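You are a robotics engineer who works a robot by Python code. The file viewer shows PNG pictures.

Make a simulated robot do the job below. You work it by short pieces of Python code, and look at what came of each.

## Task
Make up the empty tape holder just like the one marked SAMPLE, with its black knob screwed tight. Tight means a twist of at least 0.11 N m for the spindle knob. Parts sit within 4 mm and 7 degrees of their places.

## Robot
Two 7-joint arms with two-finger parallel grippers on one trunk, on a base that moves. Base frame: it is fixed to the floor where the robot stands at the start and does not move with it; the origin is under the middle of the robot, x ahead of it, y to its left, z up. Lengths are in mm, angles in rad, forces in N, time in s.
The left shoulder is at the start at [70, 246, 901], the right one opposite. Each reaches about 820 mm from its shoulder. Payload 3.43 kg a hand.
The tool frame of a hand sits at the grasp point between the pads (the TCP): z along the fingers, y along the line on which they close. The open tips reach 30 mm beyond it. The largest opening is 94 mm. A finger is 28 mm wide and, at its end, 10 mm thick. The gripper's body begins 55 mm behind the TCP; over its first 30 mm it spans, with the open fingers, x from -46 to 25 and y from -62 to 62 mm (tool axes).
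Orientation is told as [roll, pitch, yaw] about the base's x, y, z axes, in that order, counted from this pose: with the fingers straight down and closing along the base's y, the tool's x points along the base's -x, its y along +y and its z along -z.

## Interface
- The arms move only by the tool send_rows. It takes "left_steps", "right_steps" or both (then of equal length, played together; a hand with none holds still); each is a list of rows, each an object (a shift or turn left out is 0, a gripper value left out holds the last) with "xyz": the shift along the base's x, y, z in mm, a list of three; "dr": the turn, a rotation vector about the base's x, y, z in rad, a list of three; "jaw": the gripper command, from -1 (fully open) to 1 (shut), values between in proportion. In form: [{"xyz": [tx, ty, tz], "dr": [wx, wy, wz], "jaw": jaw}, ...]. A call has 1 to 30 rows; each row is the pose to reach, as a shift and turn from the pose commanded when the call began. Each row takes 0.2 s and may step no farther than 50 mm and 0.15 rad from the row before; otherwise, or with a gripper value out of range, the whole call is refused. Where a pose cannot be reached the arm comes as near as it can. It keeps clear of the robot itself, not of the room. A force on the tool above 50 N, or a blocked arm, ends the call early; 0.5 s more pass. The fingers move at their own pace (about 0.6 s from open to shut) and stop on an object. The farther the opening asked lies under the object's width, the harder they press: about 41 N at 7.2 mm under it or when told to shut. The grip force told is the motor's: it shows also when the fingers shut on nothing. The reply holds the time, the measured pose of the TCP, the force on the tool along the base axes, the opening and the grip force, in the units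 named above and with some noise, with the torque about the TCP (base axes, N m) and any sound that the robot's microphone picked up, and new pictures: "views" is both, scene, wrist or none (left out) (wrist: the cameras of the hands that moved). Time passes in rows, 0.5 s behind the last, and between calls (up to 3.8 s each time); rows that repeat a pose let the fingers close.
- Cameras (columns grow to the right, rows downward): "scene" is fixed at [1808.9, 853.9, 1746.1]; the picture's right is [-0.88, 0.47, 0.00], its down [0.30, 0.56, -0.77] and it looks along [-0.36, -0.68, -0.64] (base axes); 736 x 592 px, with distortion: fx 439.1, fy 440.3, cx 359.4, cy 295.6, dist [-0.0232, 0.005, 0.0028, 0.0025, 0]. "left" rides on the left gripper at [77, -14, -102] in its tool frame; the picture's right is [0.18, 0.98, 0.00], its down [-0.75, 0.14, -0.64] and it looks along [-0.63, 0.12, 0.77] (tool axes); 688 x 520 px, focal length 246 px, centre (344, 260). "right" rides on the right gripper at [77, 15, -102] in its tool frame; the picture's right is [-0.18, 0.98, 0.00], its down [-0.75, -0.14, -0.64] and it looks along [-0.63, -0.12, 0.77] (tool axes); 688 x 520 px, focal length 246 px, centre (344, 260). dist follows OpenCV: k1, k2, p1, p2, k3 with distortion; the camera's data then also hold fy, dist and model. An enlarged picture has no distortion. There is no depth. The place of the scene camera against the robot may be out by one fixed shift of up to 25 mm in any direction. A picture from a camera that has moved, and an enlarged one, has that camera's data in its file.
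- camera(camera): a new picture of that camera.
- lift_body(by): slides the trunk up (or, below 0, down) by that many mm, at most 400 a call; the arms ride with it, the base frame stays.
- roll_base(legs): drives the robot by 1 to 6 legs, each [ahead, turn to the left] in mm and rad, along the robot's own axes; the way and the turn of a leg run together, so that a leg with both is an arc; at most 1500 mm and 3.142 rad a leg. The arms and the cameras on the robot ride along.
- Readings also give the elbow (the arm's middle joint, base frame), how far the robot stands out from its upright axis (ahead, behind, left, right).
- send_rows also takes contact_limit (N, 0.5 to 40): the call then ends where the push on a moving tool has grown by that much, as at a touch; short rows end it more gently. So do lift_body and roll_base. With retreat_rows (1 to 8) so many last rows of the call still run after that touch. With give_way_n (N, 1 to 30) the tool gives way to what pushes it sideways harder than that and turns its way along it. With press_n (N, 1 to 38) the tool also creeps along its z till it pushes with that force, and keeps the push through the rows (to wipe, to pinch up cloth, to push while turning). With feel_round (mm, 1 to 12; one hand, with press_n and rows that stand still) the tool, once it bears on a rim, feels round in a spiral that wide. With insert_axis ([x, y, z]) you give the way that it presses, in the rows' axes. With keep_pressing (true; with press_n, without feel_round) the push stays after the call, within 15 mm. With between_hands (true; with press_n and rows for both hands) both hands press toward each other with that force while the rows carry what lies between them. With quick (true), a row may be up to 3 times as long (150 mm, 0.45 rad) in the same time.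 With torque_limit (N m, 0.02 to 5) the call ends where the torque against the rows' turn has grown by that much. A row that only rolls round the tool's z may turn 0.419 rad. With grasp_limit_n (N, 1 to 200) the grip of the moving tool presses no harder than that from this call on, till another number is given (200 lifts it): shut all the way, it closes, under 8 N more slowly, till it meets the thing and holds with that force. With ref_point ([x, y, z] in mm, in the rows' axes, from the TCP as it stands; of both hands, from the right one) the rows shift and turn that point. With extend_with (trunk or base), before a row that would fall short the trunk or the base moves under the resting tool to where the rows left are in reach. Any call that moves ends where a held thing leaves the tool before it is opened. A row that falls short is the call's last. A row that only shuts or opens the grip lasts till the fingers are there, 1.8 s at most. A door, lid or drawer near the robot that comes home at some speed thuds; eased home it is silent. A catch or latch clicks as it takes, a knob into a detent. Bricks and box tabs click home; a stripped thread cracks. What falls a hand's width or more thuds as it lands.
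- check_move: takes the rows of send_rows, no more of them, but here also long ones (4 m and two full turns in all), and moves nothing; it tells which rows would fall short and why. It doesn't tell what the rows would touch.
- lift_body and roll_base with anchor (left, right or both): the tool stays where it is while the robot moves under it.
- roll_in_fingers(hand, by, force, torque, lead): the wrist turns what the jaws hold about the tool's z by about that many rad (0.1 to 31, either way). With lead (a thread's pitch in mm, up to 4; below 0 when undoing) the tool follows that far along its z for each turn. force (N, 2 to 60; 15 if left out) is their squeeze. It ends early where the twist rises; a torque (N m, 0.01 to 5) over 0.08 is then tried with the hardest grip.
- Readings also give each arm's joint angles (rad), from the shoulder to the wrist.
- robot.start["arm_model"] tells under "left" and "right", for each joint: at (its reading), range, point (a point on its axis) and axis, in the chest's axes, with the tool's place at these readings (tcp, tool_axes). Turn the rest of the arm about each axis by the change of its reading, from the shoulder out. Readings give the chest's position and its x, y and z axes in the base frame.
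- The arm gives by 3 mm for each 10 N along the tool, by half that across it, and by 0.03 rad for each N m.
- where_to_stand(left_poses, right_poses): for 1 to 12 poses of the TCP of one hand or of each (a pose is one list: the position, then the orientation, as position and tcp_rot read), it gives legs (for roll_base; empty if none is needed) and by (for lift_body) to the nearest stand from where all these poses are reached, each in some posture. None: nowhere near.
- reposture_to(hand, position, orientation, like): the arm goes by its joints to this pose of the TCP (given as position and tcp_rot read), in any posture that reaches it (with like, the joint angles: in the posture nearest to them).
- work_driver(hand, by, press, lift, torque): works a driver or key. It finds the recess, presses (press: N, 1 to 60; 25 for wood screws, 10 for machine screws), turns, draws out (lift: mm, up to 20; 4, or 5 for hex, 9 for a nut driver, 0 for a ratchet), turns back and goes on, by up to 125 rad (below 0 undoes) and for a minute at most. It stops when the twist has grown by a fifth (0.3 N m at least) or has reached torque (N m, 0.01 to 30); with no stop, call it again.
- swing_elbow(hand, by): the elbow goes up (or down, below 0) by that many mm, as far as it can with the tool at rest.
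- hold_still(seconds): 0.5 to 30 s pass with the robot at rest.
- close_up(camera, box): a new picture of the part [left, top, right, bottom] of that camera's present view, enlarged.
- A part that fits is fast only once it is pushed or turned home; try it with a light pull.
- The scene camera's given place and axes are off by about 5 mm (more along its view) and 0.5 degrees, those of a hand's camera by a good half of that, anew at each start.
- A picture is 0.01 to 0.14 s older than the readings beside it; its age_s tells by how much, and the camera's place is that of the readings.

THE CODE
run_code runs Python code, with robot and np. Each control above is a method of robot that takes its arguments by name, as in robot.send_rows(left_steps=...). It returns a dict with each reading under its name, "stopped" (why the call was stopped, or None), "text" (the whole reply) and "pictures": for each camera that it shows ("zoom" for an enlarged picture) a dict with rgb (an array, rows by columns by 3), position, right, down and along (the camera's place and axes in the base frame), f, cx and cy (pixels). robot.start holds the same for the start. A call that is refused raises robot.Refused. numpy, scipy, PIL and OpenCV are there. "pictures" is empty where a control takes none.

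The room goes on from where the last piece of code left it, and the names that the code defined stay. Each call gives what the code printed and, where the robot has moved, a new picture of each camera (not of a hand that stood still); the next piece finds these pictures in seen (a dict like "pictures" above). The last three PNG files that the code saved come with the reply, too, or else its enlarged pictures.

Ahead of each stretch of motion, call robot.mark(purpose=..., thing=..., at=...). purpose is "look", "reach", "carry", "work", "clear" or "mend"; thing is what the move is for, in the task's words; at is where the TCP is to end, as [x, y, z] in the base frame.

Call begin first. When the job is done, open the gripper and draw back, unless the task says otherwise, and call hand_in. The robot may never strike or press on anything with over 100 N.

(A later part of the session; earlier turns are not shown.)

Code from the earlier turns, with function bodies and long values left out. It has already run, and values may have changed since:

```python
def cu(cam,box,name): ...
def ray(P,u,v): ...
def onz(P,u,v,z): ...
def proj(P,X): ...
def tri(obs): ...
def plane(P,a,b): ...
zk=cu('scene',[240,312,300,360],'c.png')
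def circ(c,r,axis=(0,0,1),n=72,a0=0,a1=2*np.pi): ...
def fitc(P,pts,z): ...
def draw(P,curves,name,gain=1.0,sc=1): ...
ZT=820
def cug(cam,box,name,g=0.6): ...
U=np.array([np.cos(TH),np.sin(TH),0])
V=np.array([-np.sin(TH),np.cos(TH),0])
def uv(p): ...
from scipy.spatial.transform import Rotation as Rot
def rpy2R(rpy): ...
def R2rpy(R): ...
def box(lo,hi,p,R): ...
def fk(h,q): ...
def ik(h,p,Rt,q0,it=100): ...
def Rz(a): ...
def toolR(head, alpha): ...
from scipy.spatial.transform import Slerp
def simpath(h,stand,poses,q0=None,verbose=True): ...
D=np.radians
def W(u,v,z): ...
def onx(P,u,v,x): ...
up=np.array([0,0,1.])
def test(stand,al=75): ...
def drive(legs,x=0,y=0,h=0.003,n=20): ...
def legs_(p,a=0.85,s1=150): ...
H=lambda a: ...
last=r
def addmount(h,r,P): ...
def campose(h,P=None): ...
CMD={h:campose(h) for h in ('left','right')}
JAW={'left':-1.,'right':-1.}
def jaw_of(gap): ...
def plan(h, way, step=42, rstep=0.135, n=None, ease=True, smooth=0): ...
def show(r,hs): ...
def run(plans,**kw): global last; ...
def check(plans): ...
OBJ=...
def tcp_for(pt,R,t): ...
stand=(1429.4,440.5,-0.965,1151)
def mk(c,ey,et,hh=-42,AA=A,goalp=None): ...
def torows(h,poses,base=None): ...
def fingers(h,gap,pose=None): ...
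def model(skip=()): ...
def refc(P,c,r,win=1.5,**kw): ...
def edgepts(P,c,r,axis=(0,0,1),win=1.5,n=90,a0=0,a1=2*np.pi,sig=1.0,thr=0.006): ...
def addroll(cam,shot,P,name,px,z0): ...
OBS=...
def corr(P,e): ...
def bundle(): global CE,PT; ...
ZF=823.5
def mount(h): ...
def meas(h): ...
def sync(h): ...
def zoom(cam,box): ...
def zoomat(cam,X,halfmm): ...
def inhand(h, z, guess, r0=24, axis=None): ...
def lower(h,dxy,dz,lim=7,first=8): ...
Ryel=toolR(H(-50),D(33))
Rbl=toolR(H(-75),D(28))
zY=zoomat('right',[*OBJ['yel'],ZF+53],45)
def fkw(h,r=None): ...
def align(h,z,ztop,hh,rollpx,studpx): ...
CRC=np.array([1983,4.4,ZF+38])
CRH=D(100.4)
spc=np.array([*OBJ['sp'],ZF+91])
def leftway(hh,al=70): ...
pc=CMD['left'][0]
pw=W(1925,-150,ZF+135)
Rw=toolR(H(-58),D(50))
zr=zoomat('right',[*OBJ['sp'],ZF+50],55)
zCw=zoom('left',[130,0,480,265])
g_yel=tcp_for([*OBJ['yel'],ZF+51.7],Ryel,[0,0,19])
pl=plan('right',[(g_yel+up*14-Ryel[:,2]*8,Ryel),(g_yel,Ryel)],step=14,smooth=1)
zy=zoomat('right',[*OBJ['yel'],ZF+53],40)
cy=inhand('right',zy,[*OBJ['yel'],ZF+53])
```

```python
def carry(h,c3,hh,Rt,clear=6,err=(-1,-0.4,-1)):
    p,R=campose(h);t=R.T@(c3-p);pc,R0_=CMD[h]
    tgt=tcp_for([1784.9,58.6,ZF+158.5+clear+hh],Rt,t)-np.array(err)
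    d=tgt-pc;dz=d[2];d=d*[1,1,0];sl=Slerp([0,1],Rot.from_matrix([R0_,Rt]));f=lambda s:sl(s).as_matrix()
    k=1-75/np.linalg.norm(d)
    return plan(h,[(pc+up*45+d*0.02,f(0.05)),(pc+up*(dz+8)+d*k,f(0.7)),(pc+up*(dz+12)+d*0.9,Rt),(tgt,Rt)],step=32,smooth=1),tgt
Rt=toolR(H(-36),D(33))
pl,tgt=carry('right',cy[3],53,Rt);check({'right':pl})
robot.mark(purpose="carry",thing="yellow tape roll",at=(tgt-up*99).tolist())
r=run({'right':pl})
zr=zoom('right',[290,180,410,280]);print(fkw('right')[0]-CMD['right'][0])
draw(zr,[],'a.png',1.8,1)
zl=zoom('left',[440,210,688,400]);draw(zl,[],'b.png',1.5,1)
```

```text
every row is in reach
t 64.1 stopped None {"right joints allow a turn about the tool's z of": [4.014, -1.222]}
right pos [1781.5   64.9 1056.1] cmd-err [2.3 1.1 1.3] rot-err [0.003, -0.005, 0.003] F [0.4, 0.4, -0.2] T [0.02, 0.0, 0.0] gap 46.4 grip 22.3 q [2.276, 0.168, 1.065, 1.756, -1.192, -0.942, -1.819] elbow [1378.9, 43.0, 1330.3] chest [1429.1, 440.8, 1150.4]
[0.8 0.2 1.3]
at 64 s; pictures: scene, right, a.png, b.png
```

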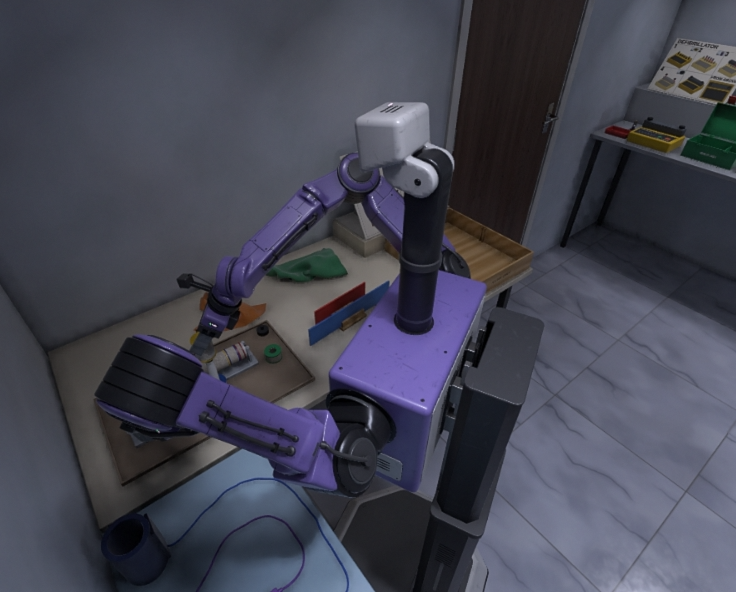

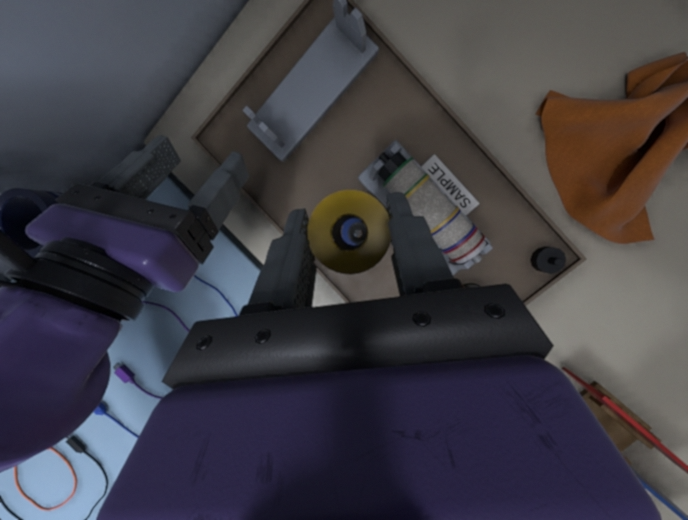

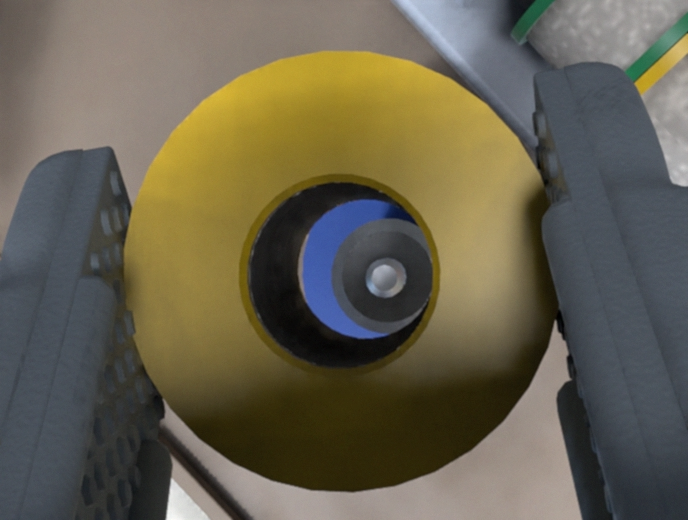

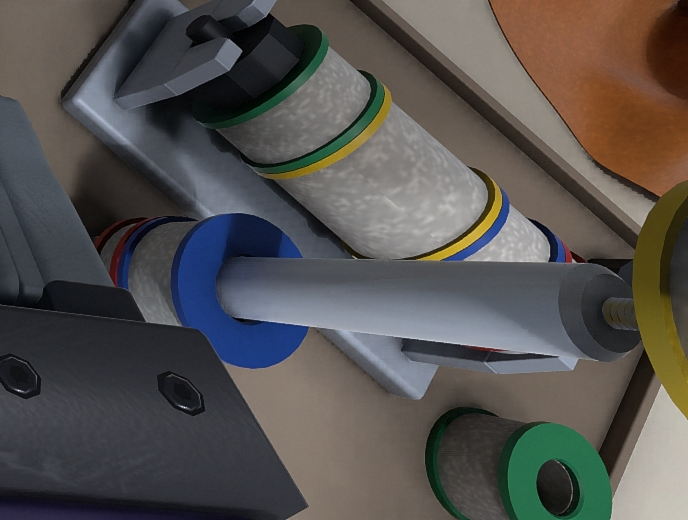

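```python
c3,b,s=align('right',zr,876.5+1056.1-889.4,53,(339,275),(385,278))
```

```text
roll top [1788.3   60.2 1043.2] 23.97 80 [1788.3   60.2 1043. ]
stud [1786.2   59.5  982. ] 2.0 85
bore bottom [1788.6   60.5  990. ] 10.43 71
at 64 s; pictures: a.png
```

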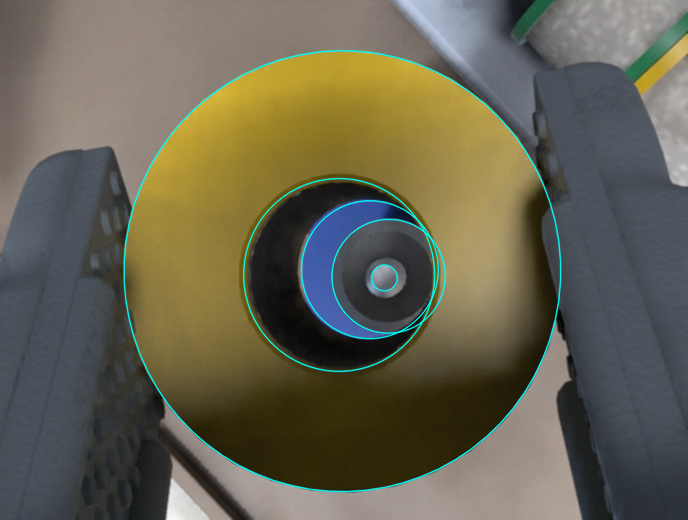

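```python
dz=b[2]-(ZF+64.7+0.8)
robot.mark(purpose="carry",thing="yellow tape roll",at=(CMD['right'][0]+np.r_[-1.5,-0.7,-dz]).tolist())
r=lower('right',np.array([-1.5,-0.7]),dz,first=10)
print(fkw('right')[0]-CMD['right'][0])
zl=zoom('left',[440,210,688,400]);draw(zl,[],'b.png',1.5,1)
```

```text
t 68.8 stopped None {"right joints allow a turn about the tool's z of": [4.712, -1.396]}
right pos [1778.    64.1  954.9] cmd-err [0.3 1.  1.1] rot-err [0.001, -0.005, 0.002] F [-0.8, -1.0, 3.6] T [-0.09, 0.01, -0.01] gap 46.4 grip 22.9 q [2.14, 0.077, 0.925, 1.773, -1.52, -0.777, -1.613] elbow [1412.4, 35.6, 1289.7] chest [1428.5, 440.9, 1150.4]
[1.4 0.2 0.8]
at 69 s; pictures: scene, right, b.png
```

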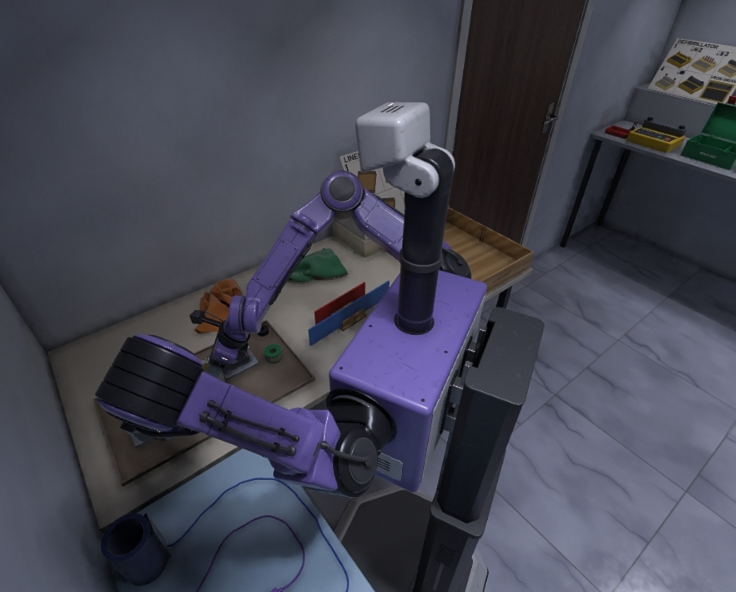

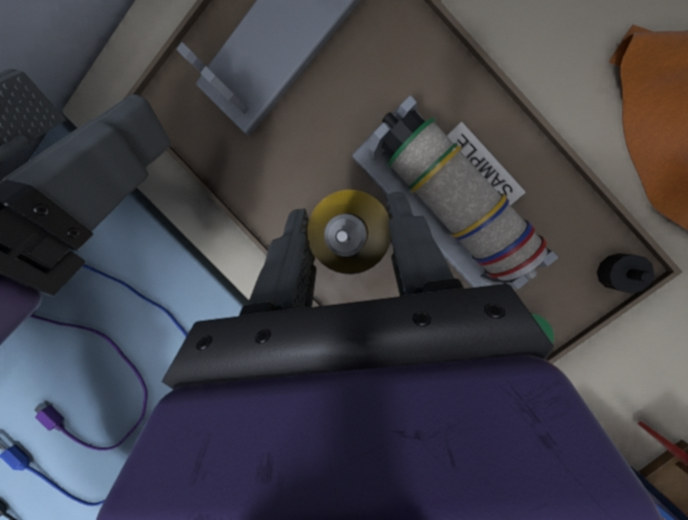

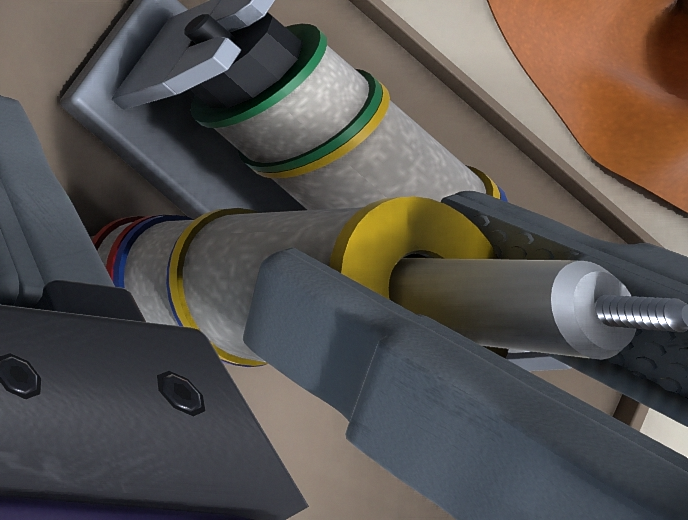

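```python
pc,Rt=CMD['right']
robot.mark(purpose="clear",thing="yellow tape roll",at=pc.tolist())
r=run({'right':[(pc,Rt,jaw_of(64))]})
Rg=toolR(H(-50),D(33));g_g=tcp_for([*OBJ['green'],ZF+26],Rg,[0,0,19.5])-[1.2,-0.3,-1]
hdv=np.array([np.cos(H(-36)),np.sin(H(-36)),0])
pl=plan('right',[(pc-hdv*55+up*12,Rt),(g_g+up*55-Rg[:,2]*5,Rg),(g_g+up*20,Rg)],step=26,smooth=1)
pl+=[(g_g+up*9,Rg,pl[-1][2]),(g_g+up*2,Rg,pl[-1][2]),(g_g,Rg,pl[-1][2]),(g_g,Rg,jaw_of(58)),(g_g,Rg,jaw_of(38)),(g_g,Rg,jaw_of(38))]
check({'right':pl})
robot.mark(purpose="reach",thing="green tape roll",at=g_g.tolist())
r=run({'right':pl})
zg=zoomat('right',[*OBJ['green'],ZF+27],40);draw(zg,model(['red']),'a.png',1.6,1)
cg=inhand('right',zg,[*OBJ['green'],ZF+27.2]);print(cg,fkw('right')[0]-CMD['right'][0])
zK4=zoomat('right',[*OBJ['knob'],ZF+12],45);draw(zK4,[],'b.png',2.2,2)
zS4=zoomat('scene',[*OBJ['sp'],ZF+130],50);draw(zS4,[],'c.png',1.5,1)
```

```text
t 69.3 stopped None {'left_mean force': [0.22, 0.08, -0.17], 'right_mean force': [0.02, -0.14, 1.15], "right joints allow a turn about the tool's z of": [4.712, -1.396]}
right pos [1779.    63.2  952.5] cmd-err [ 1.3  0.1 -1.3] rot-err [0.0, -0.006, 0.003] F [0.3, 0.1, 0.0] T [0.01, -0.01, -0.03] gap 63.9 grip 0.1 q [2.14, 0.073, 0.923, 1.773, -1.525, -0.777, -1.609] elbow [1409.2, 32.1, 1291.8] chest [1429.0, 440.5, 1150.2]
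every row is in reach
t 73.8 stopped None {'left_mean force': [0.01, 0.05, 0.05], 'right_mean force': [-0.29, -0.1, 0.67], "right joints allow a turn about the tool's z of": [4.538, -2.967]}
right pos [1606.9   -4.3  866.3] cmd-err [-0.  -0.9 -0.5] rot-err [-0.003, 0.002, 0.002] F [-0.5, -0.5, 0.5] T [0.03, 0.0, 0.01] gap 46.8 grip 22.7 q [2.091, 0.475, 0.639, 2.189, -2.133, -0.876, -1.072] elbow [1306.3, -24.1, 1265.3] chest [1428.9, 440.2, 1151.5]
(array([1614.7,  -12.6,  850.7]), np.float64(24.24098744675688), 81, array([1614.6,  -12.6,  852.1])) [-0.6  0.2 -2.1]
at 74 s; pictures: scene, right, a.png, b.png, c.png
```

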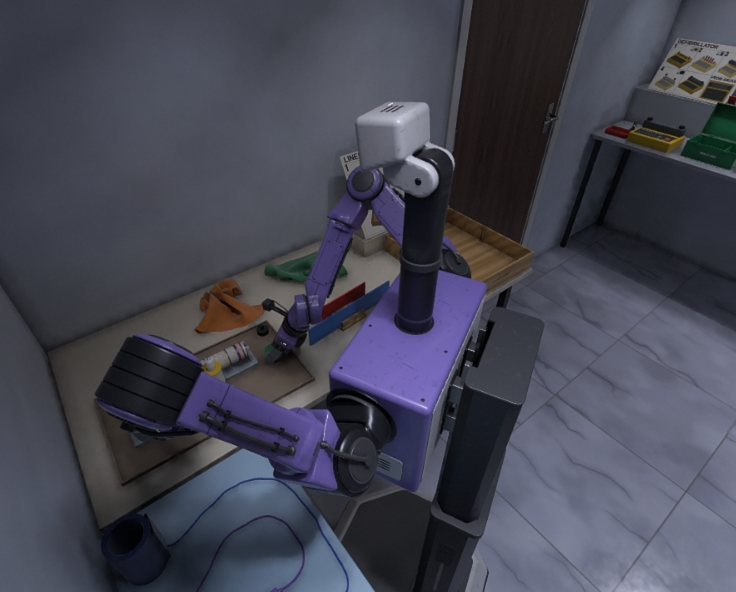

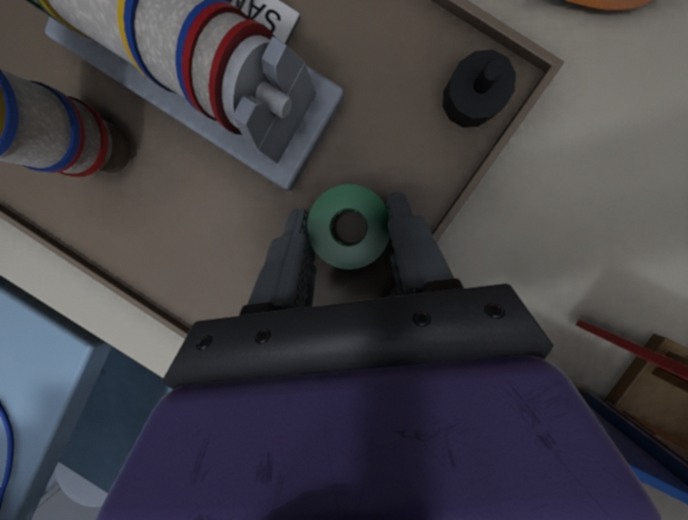

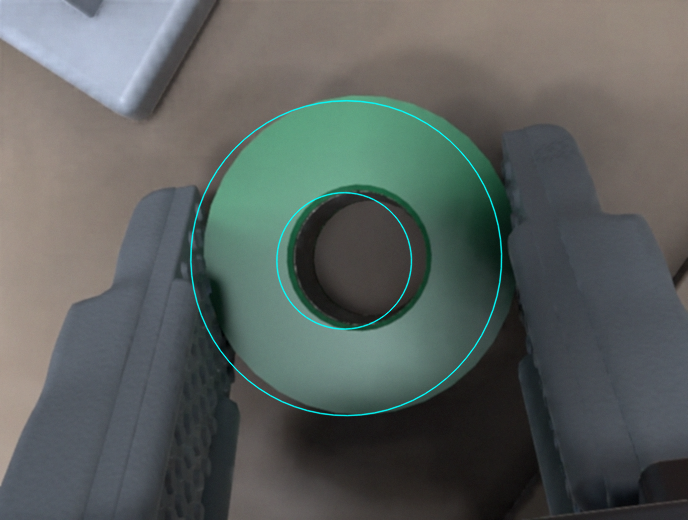

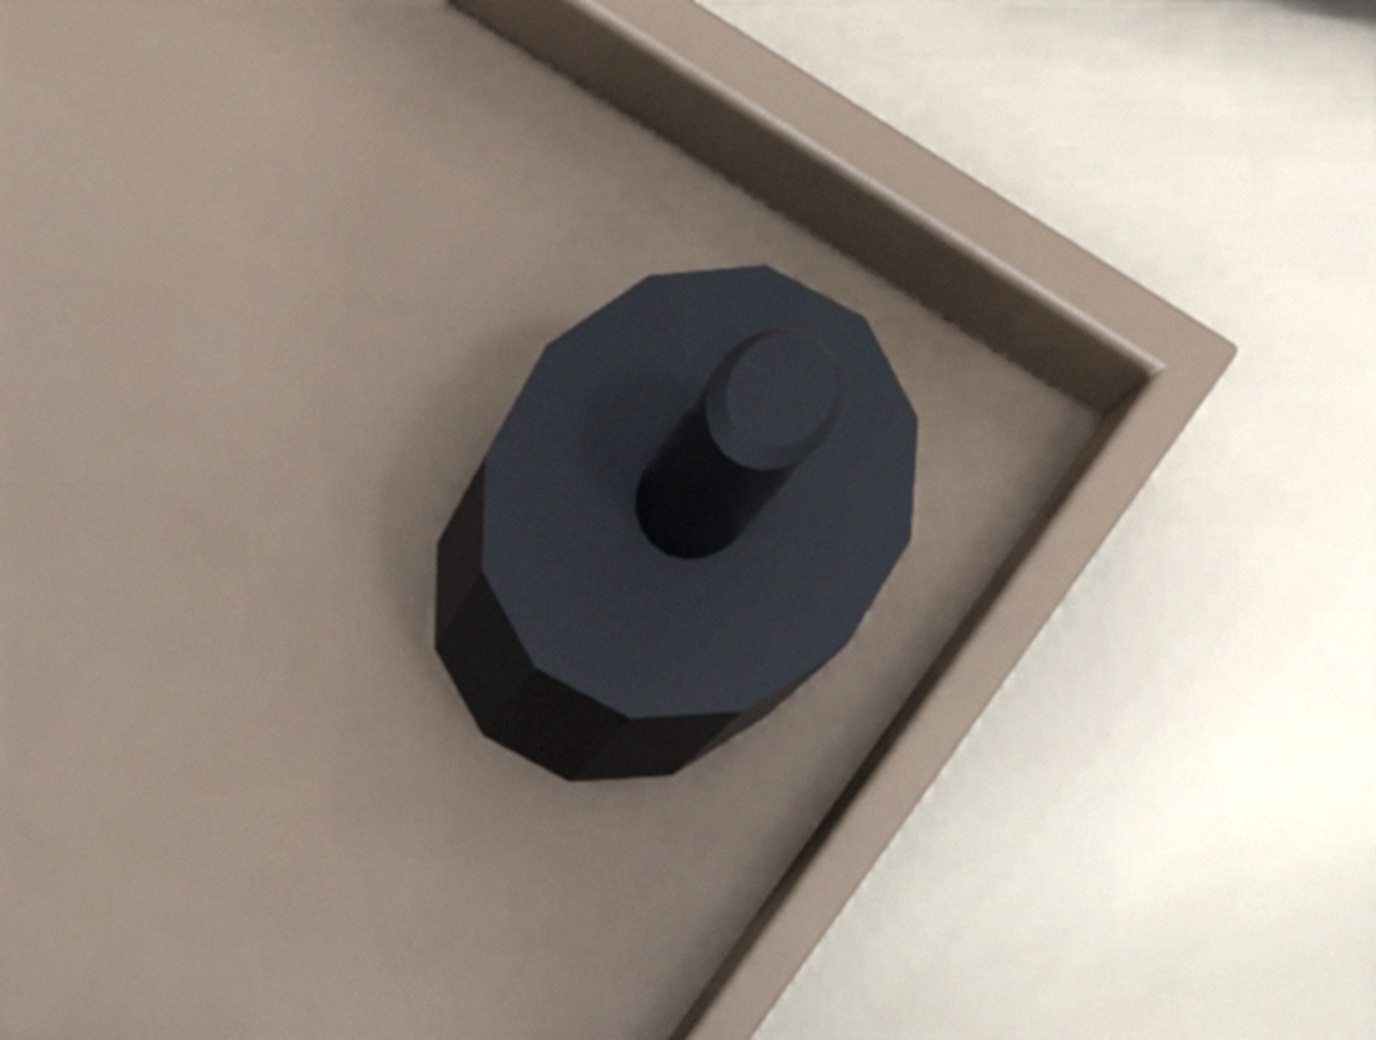

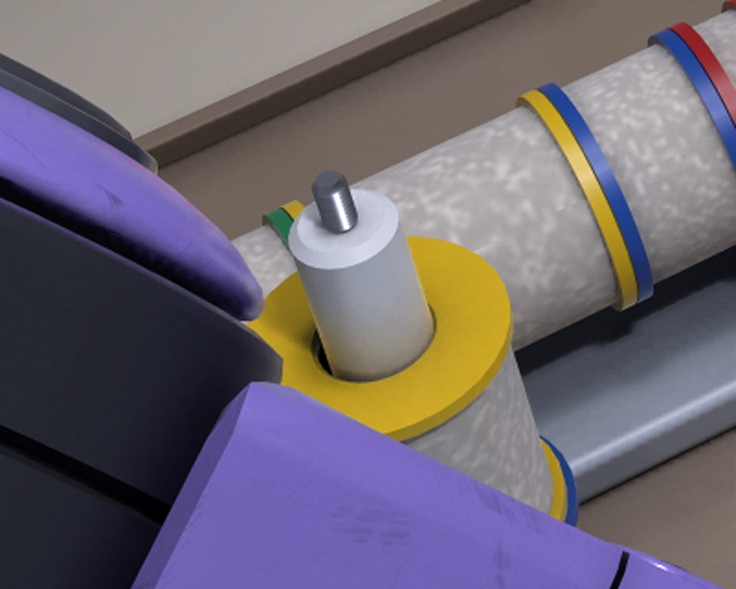

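```python
pl,tgt=carry('right',cg[3],27.2,Rt,err=(0.6,0.2,0));check({'right':pl})
robot.mark(purpose="carry",thing="green tape roll",at=(tgt-up*46).tolist())
zg0=campose('right')[0][2]
r=run({'right':pl})
zr=zoom('right',[290,175,410,275]);print(fkw('right')[0]-CMD['right'][0])
draw(zr,[],'b.png',1.8,1)
```

```text
every row is in reach
t 76.5 stopped None {"right joints allow a turn about the tool's z of": [3.491, -1.222]}
right pos [1774.6   66.  1030.6] cmd-err [-0.2  1.4  1.2] rot-err [-0.003, -0.0, 0.006] F [0.6, -0.3, -0.3] T [0.01, 0.01, 0.03] gap 46.8 grip 22.8 q [2.3, 0.131, 0.988, 1.792, -1.246, -0.846, -1.784] elbow [1387.0, 45.1, 1330.5] chest [1429.1, 439.6, 1150.4]
[-0.1  0.5  1.5]
at 76 s; pictures: scene, right, b.png
```

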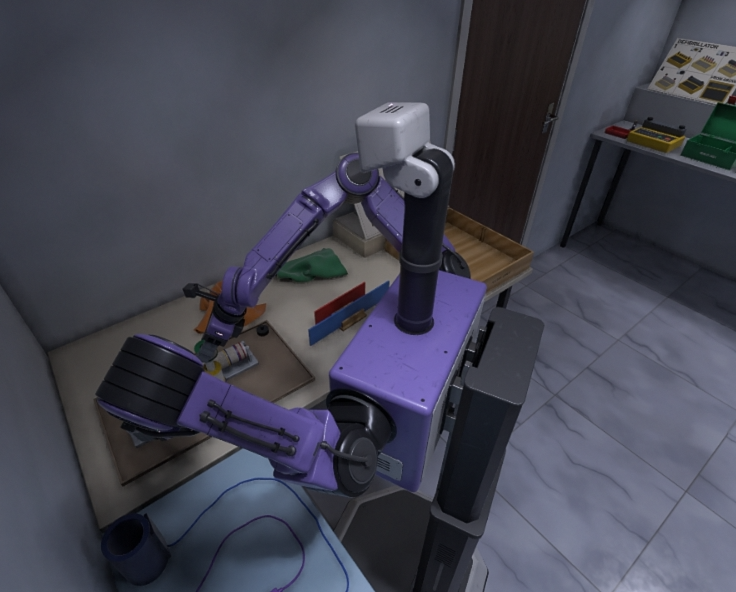

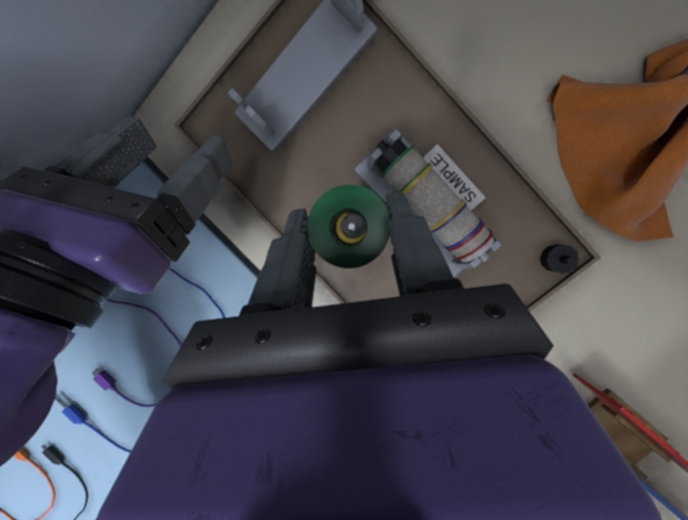

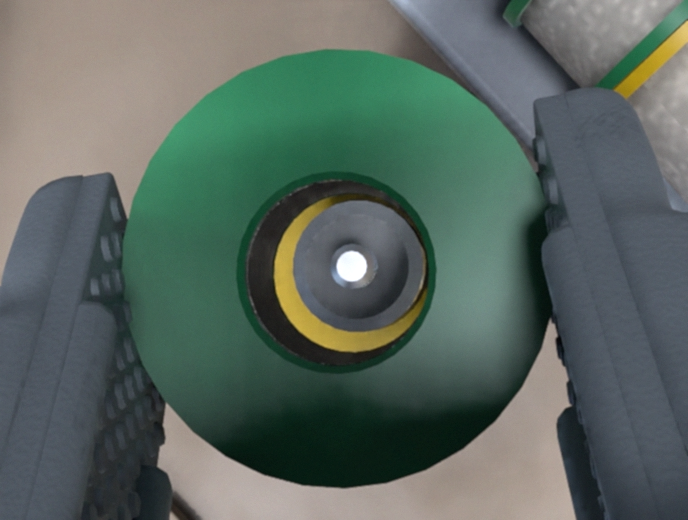

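```python
c3,b,s=align('right',zr,851.5+1030.6-866.3,27.2,(337,272),(352,266))
dxy=np.clip((s-b)[:2],-1.5,1.5);dz=b[2]-(ZF+118+0.8)
robot.mark(purpose="carry",thing="green tape roll",at=(CMD['right'][0]+np.r_[dxy,-dz]).tolist())
r=lower('right',dxy,dz,first=9)
print(fkw('right')[0]-CMD['right'][0])
zl=zoom('left',[480,230,688,400]);draw(zl,[],'b.png',1.5,1)
zr=zoom('right',[290,175,410,275]);draw(zr,[circ([1784.9,58.6,ZF+158.5],2)],'c.png',1.6,1)
top=[(485,460),(547,345),(650,276),(765,265),(865,316),(918,418),(910,540),(847,648),(740,712),(631,717),(535,665),(482,570)]
bot=[(437,543),(435,647),(483,733),(570,780),(673,773)]
for hh in (13,14,15): print(hh,fitc(zK4,np.array(top)/2,ZF+hh))
print('bot',fitc(zK4,np.array(bot)/2,ZF+0.5))
X=np.array([onz(zK4,u/2,v/2,ZF+14.5) for u,v in top]);c=X.mean(0);print(c,uv(c),np.degrees(np.arctan2(X[:,1]-c[1],X[:,0]-c[0]))%30)
for hh in (26,28,30): print('pin',hh,onz(zK4,391,196,ZF+hh))
print('rim',[uv(onz(zK4,u/2,v/2,ZF+7.5))-uv(c) for u,v in [(1155,370),(580,0),(690,1038)]],uv(onz(zK4,552,207,ZF+0.5))-uv(c))
```

```text
roll top [1784.2   59.9 1015.8] 24.02 82 [1784.2   59.9 1015.9]
stud [1785.4   59.7  982. ] 2.08 90
bore bottom [1784.3   60.2  988.7] 10.09 66
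t 78.9 stopped None {"right joints allow a turn about the tool's z of": [3.316, -1.222]}
right pos [1776.    64.8  984.1] cmd-err [0.1 0.8 1.1] rot-err [-0.004, 0.001, 0.005] F [-0.6, -0.7, 1.0] T [-0.06, -0.02, 0.01] gap 46.8 grip 22.7 q [2.234, 0.08, 0.925, 1.792, -1.396, -0.77, -1.688] elbow [1403.8, 46.8, 1315.2] chest [1429.3, 439.8, 1150.3]
[-0.1  0.4  0.9]
13 (array([1609.8, -122. ,   18.2]), 0.13093561042020596)
14 (array([1609.8, -121.3,   18.1]), 0.13009565262962397)
15 (array([1609.8, -120.7,   18. ]), 0.12925583822739384)
bot (array([1610. , -121.1,   18. ]), 0.020274190039049955)
[1609.8 -120.9  838. ] [1570.  -375.8] [28.1 26.2 26.1 26.8 27.  26.9 26.5 26.4 25.7 26.8 26.3 26.4]
pin 26 [1609.7 -122.7  849.5]
pin 28 [1609.6 -121.3  851.5]
pin 30 [1609.6 -119.9  853.5]
rim [array([-28. , -30.6]), array([ 30.9, -32.6]), array([-26.7,  33.7])] [-28.1 -31.3]
at 79 s; pictures: scene, right, a.png, b.png, c.png
```

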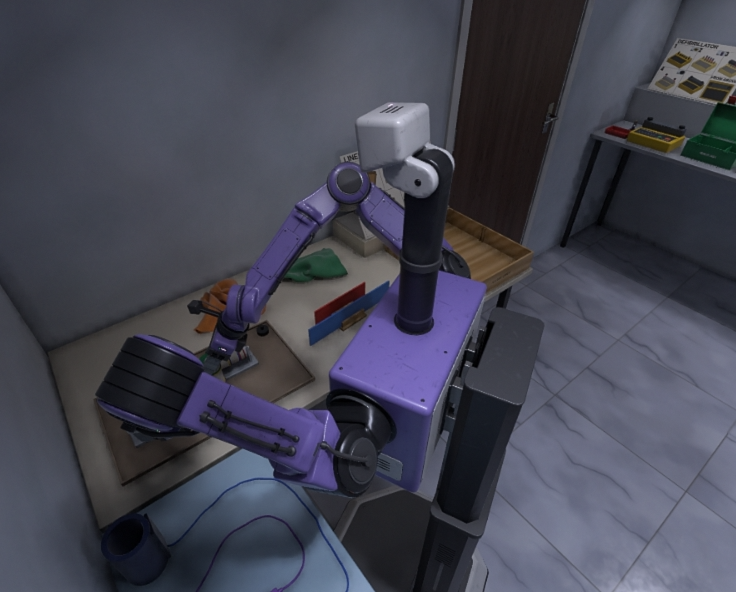

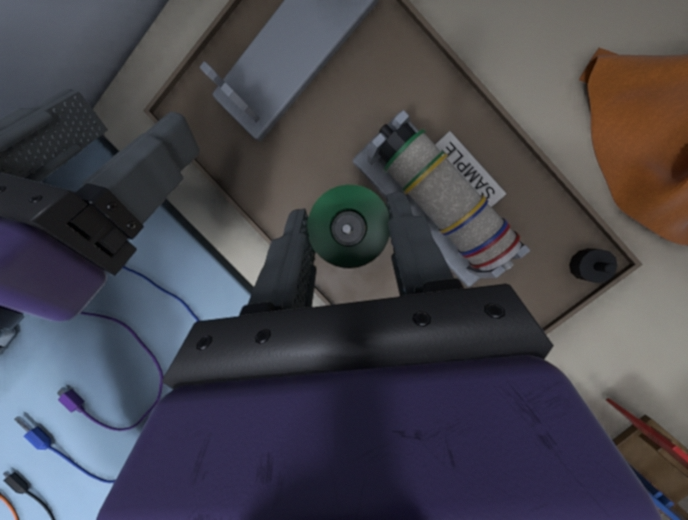

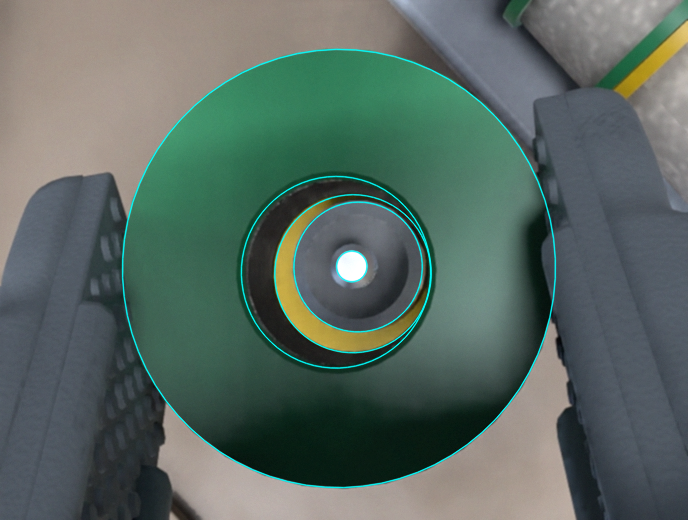

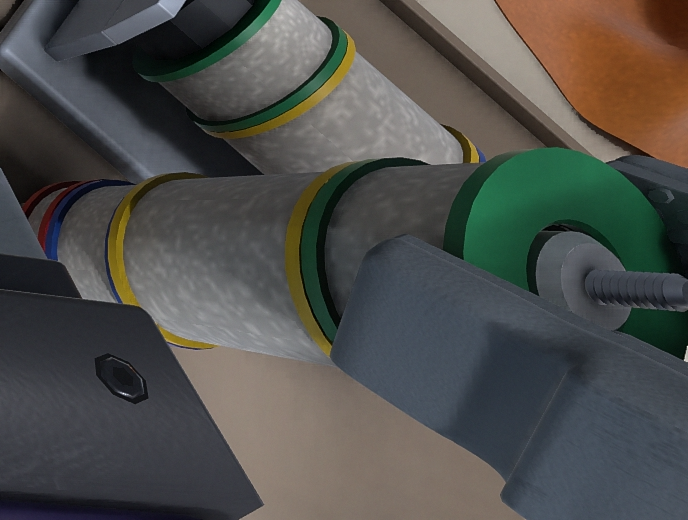

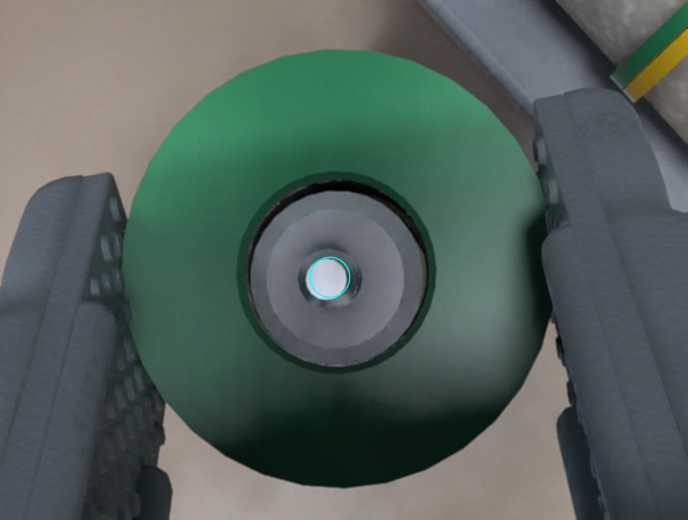

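```python
OBJ['knob']=np.array([1609.7,-121.0])
pc,Rt=CMD['right']
for hk in (9.5,-170.5):
    Rk=toolR(D(hk),0)
    gk=np.r_[OBJ['knob'],ZF+33.5]+V*2.5
    way=[('out',pc-hdv*50+up*28,Rt),('mid',(pc+gk)/2+up*70,toolR((H(-36)+D(hk))/2,D(15))),('pre',gk+up*32,Rk),('g',gk,Rk),('up',gk+up*170+U*80,Rk),('sp',np.r_[OBJ['sp'],ZF+196],Rk)]
    simpath('right',stand,way,last['right_joint angles']);check({'right':[(w[1],w[2],JAW['right']) for w in way]})
```

```text
right out err 0.1 0.000 [2.37, 0.18, 0.94, 2.0, -1.39, -0.79, -1.6] elbow [1365.4   51.  1346.6] ext 388
right mid err 0.0 0.000 [2.1, 0.44, 1.0, 1.69, -0.87, -1.14, -2.58] elbow [1323.8  -14.6 1274.5] ext 460
right pre err 0.0 0.000 [1.58, 0.63, 1.36, 1.47, -1.05, -1.63, -2.95] elbow [1288.3  -47.4 1147.3] ext 503
right g err 0.1 0.001 [1.45, 0.63, 1.45, 1.44, -1.15, -1.63, -2.95] elbow [1289.2  -45.4 1117.3] ext 509
right up err 0.0 0.000 [1.74, 0.37, 1.51, 1.19, -0.77, -1.99, -2.8] elbow [1362.2  -28.6 1195.3] ext 551
right sp err 0.0 0.000 [1.77, 0.01, 1.48, 1.17, -0.74, -1.9, -2.51] elbow [1450.6   23.7 1205.1] ext 553
every row is in reach
right out err 0.1 0.000 [2.37, 0.18, 0.94, 2.0, -1.39, -0.79, -1.6] elbow [1365.4   51.  1346.6] ext 388
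right mid err 0.0 0.000 [2.31, 0.03, 0.72, 1.56, -0.59, -1.24, -1.0] elbow [1406.2   61.4 1331.1] ext 487
right pre err 0.0 0.000 [2.16, 0.17, 0.39, 1.47, -0.33, -0.97, -0.36] elbow [1380.2   11.7 1287. ] ext 503
right g err 0.0 0.000 [2.08, 0.16, 0.38, 1.44, -0.36, -0.91, -0.38] elbow [1389.5    6.2 1268. ] ext 509
right up err 0.0 0.000 [2.26, 0.05, 0.54, 1.19, -0.07, -1.41, -0.21] elbow [1405.3   46.2 1315. ] ext 551
right sp err 0.0 0.000 [2.3, -0.28, 0.68, 1.17, 0.03, -1.38, 0.07] elbow [1472.   118.8 1316.1] ext 553
every row is in reach
at 79 s; pictures: scene
```

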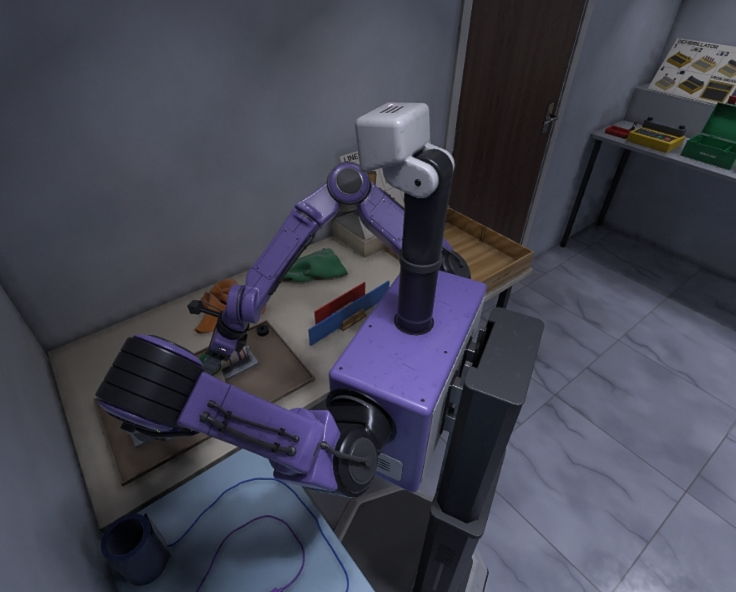

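```python
pc,Rt=CMD['right']
robot.mark(purpose="clear",thing="green tape roll",at=pc.tolist())
r=run({'right':[(pc,Rt,jaw_of(64))]})
Rk=toolR(D(-170.5),0);gk=np.r_[OBJ['knob'],ZF+33.5]+V*2.5
pl=plan('right',[(pc-hdv*40+up*32,toolR(H(-40),D(32))),(pc-hdv*75+up*45-V*35,toolR(H(-65),D(27))),(gk+up*95+U*25+V*35,toolR(H(-145),D(8)),44),(gk+up*24,Rk,44)],step=30,smooth=1)
print([np.round(np.r_[uv(p[0]),p[0][2]-ZF]) for p in pl]);check({'right':pl})
robot.mark(purpose="reach",thing="black knob",at=gk.tolist())
r=run({'right':pl});print(fkw('right')[0]-CMD['right'][0])
zK5=zoomat('right',[*OBJ['knob'],ZF+14],45)
p,R=campose('right')
draw(zK5,[circ([*OBJ['knob'],ZF+14],18)]+fingers('right',r['right_finger_gap'])+[b_[5:] for b_ in fingers('right',r['right_finger_gap'],(np.r_[p[:2],ZF+37],R))],'a.png',2,2)
zs=zoomat('scene',[*OBJ['knob'],ZF+30],60);draw(zs,[],'b.png',1.6,1)
zS5=zoomat('scene',[*OBJ['sp'],ZF+140],40);draw(zS5,[],'c.png',1.6,1)
```

```text
t 79.5 stopped None {'left_mean force': [-0.47, 0.08, -0.11], 'right_mean force': [0.24, 0.26, 0.37], "right joints allow a turn about the tool's z of": [3.316, -1.222]}
right pos [1775.8   65.1  983. ] cmd-err [-0.1  1.1  0. ] rot-err [-0.004, 0.0, 0.005] F [0.9, 0.3, -0.4] T [0.0, -0.02, -0.02] gap 63.7 grip 0.1 q [2.232, 0.079, 0.923, 1.792, -1.4, -0.768, -1.686] elbow [1403.5, 46.0, 1314.0] chest [1429.4, 439.7, 1150.3]
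[array([1751., -211.,  171.]), array([1737., -203.,  185.]), array([1725., -200.,  194.]), array([1716., -204.,  198.]), array([1708., -209.,  201.]), array([1699., -216.,  200.]), array([1690., -226.,  195.]), array([1680., -238.,  188.]), array([1670., -249.,  181.]), array([1660., -261.,  175.]), array([1650., -273.,  168.]), array([1641., -284.,  161.]), array([1631., -296.,  154.]), array([1621., -307.,  147.]), array([1611., -319.,  140.]), array([1602., -330.,  132.]), array([1594., -340.,  122.]), array([1588., -348.,  109.]), array([1583., -355.,   94.]), array([1577., -363.,   79.]), array([1573., -369.,   66.]), array([1570., -373.,   58.])]
every row is in reach
t 84.3 stopped None {"right joints allow a turn about the tool's z of": [3.142, -3.142]}
right pos [1608.1 -117.2  882.2] cmd-err [-1.2  1.4  1.2] rot-err [-0.003, -0.0, 0.008] F [-0.1, -0.4, -0.3] T [0.04, 0.0, 0.02] gap 43.8 grip 0.0 q [2.145, 0.162, 0.386, 1.473, -0.335, -0.942, -0.375] elbow [1383.4, 11.4, 1285.6] chest [1427.8, 440.2, 1151.0]
[-0.5 -0.1  0.2]
at 84 s; pictures: scene, right, a.png, b.png, c.png
```

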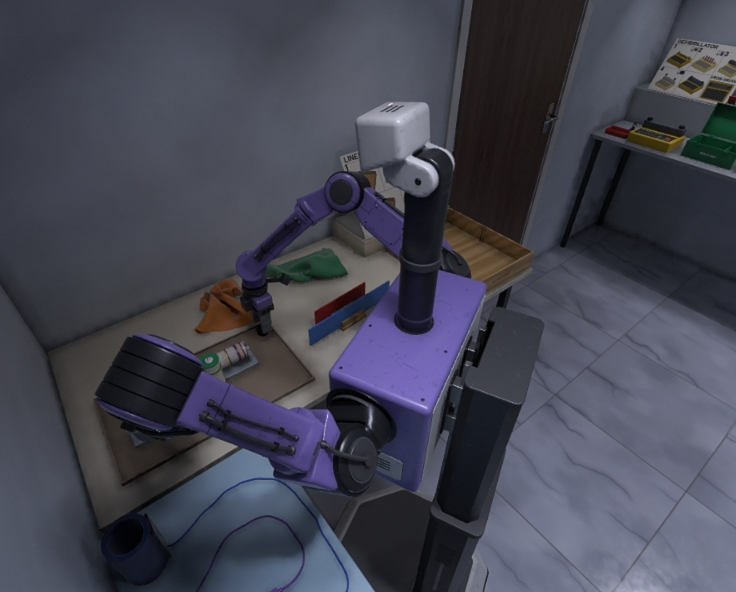

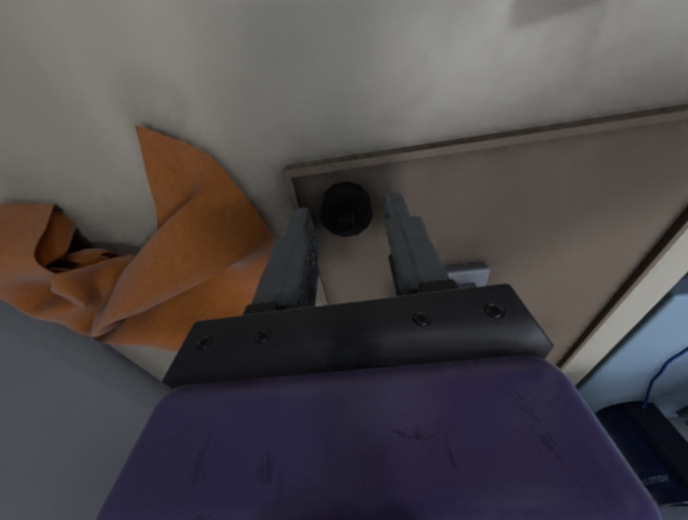

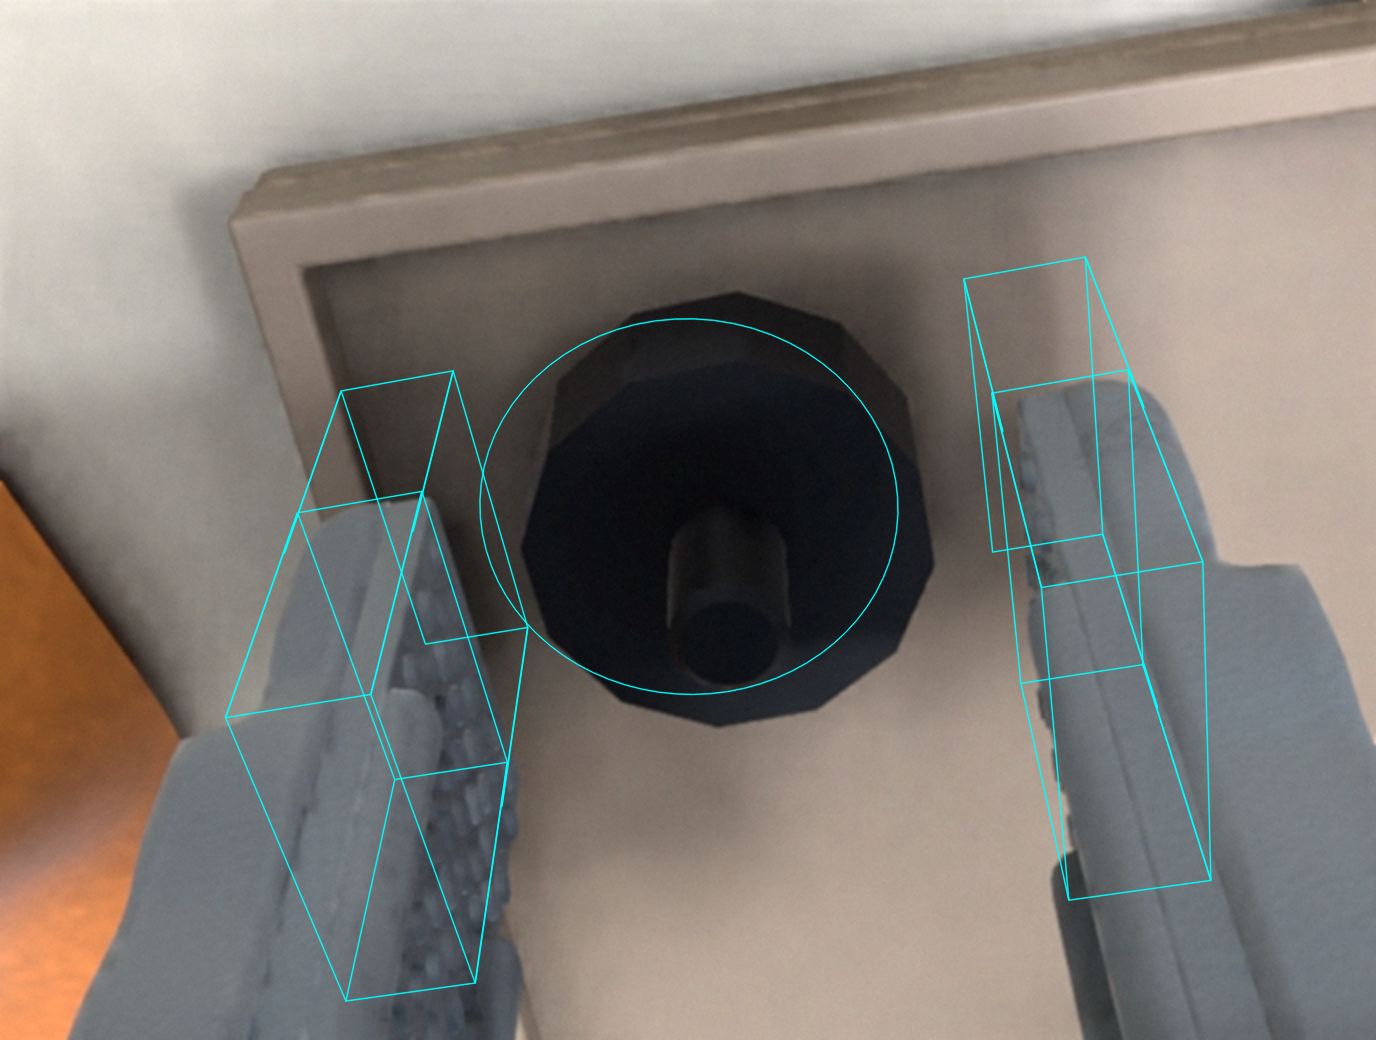

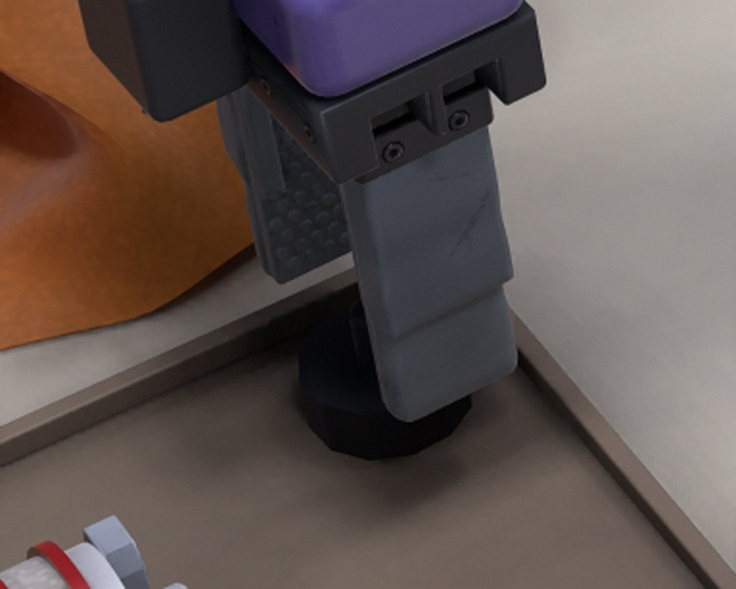

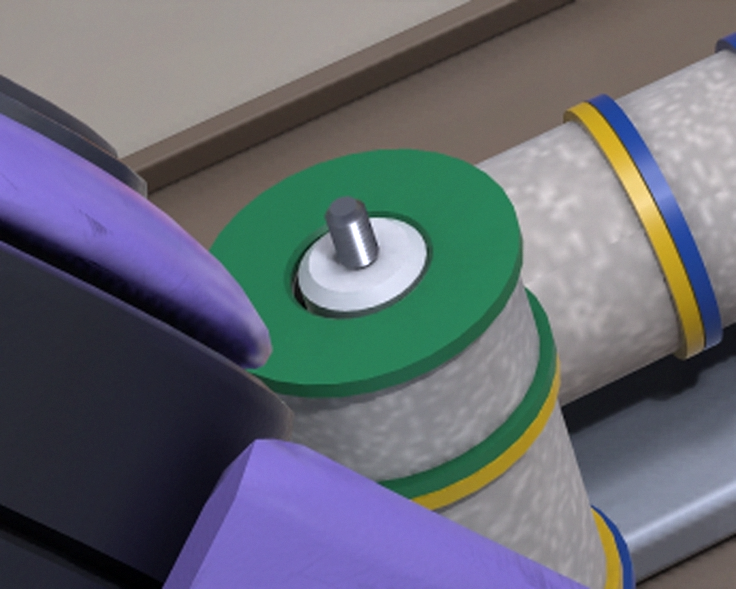

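```python
CE0={k:v.copy() for k,v in CE.items()}
def raw(P,cam,ce=None):
    e=(ce or CE0)[cam];Q=dict(P);M2=np.stack([P['right'],P['down'],P['along']],1);M=M2@Rot.from_rotvec(-e[3:]).as_matrix()
    Q.update(position=P['position']-M@e[:3],right=M[:,0],down=M[:,1],along=M[:,2]);return Q
top5=[(521,546),(548,451),(625,386),(736,362),(843,393),(916,470),(935,566),(896,654),(817,710),(718,727),(622,702),(548,638)]
f5=fitc(zK5,np.array(top5)/2,ZF+14.3);print(f5)
f4=fitc(zK4,np.array(top)/2,ZF+14.3)
fs=fitc(zk,[(202,221),(213,185),(327,160),(347,182),(351,208),(329,238),(297,255),(256,259),(221,247)],ZT+14.3)
OBS+=[('right',4,raw(zK4,'right'),'ktop',proj(zK4,[*f4[0][:2],ZF+14.3])),('right',4,raw(zK4,'right'),'pin',(391,196)),('right',4,raw(zK4,'right'),'tray2',(619.5,174)),
 ('right',5,raw(zK5,'right'),'ktop',proj(zK5,[*f5[0][:2],ZF+14.3])),('right',5,raw(zK5,'right'),'pin',(364,321.5)),('right',5,raw(zK5,'right'),'tray2',(114,110)),
 ('scene',0,zk,'ktop',proj(zk,[*fs[0][:2],ZT+14.3])),('right',6,raw(zr,'right'),'stud',(327,279)),('right',7,raw(zY,'right'),'yel',proj(zY,[1632.8,72.6,876.5]))]
pose5=campose('right');pose5s=((pose5[0]+fkw('right')[0]+np.array(last['right_position']))/3,pose5[1])
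zf=zoom('right',[280,180,420,285]);draw(zf,[],'a.png',2.2,2)
draw(zs,fingers('right',43.8,pose5s)+[circ([*OBJ['knob'],ZF],18),circ([*OBJ['knob'],ZF+14.3],18)],'b.png',2,2)
p,R=pose5;print('knob in tool',R.T@(np.r_[f5[0][:2],ZF+14.3]-p))
```

```text
(array([1613.3, -117.6,   18.1]), 0.14468889346004232)
knob in tool [-5.2 -1.2 44.4]
at 84 s; pictures: a.png, b.png
```

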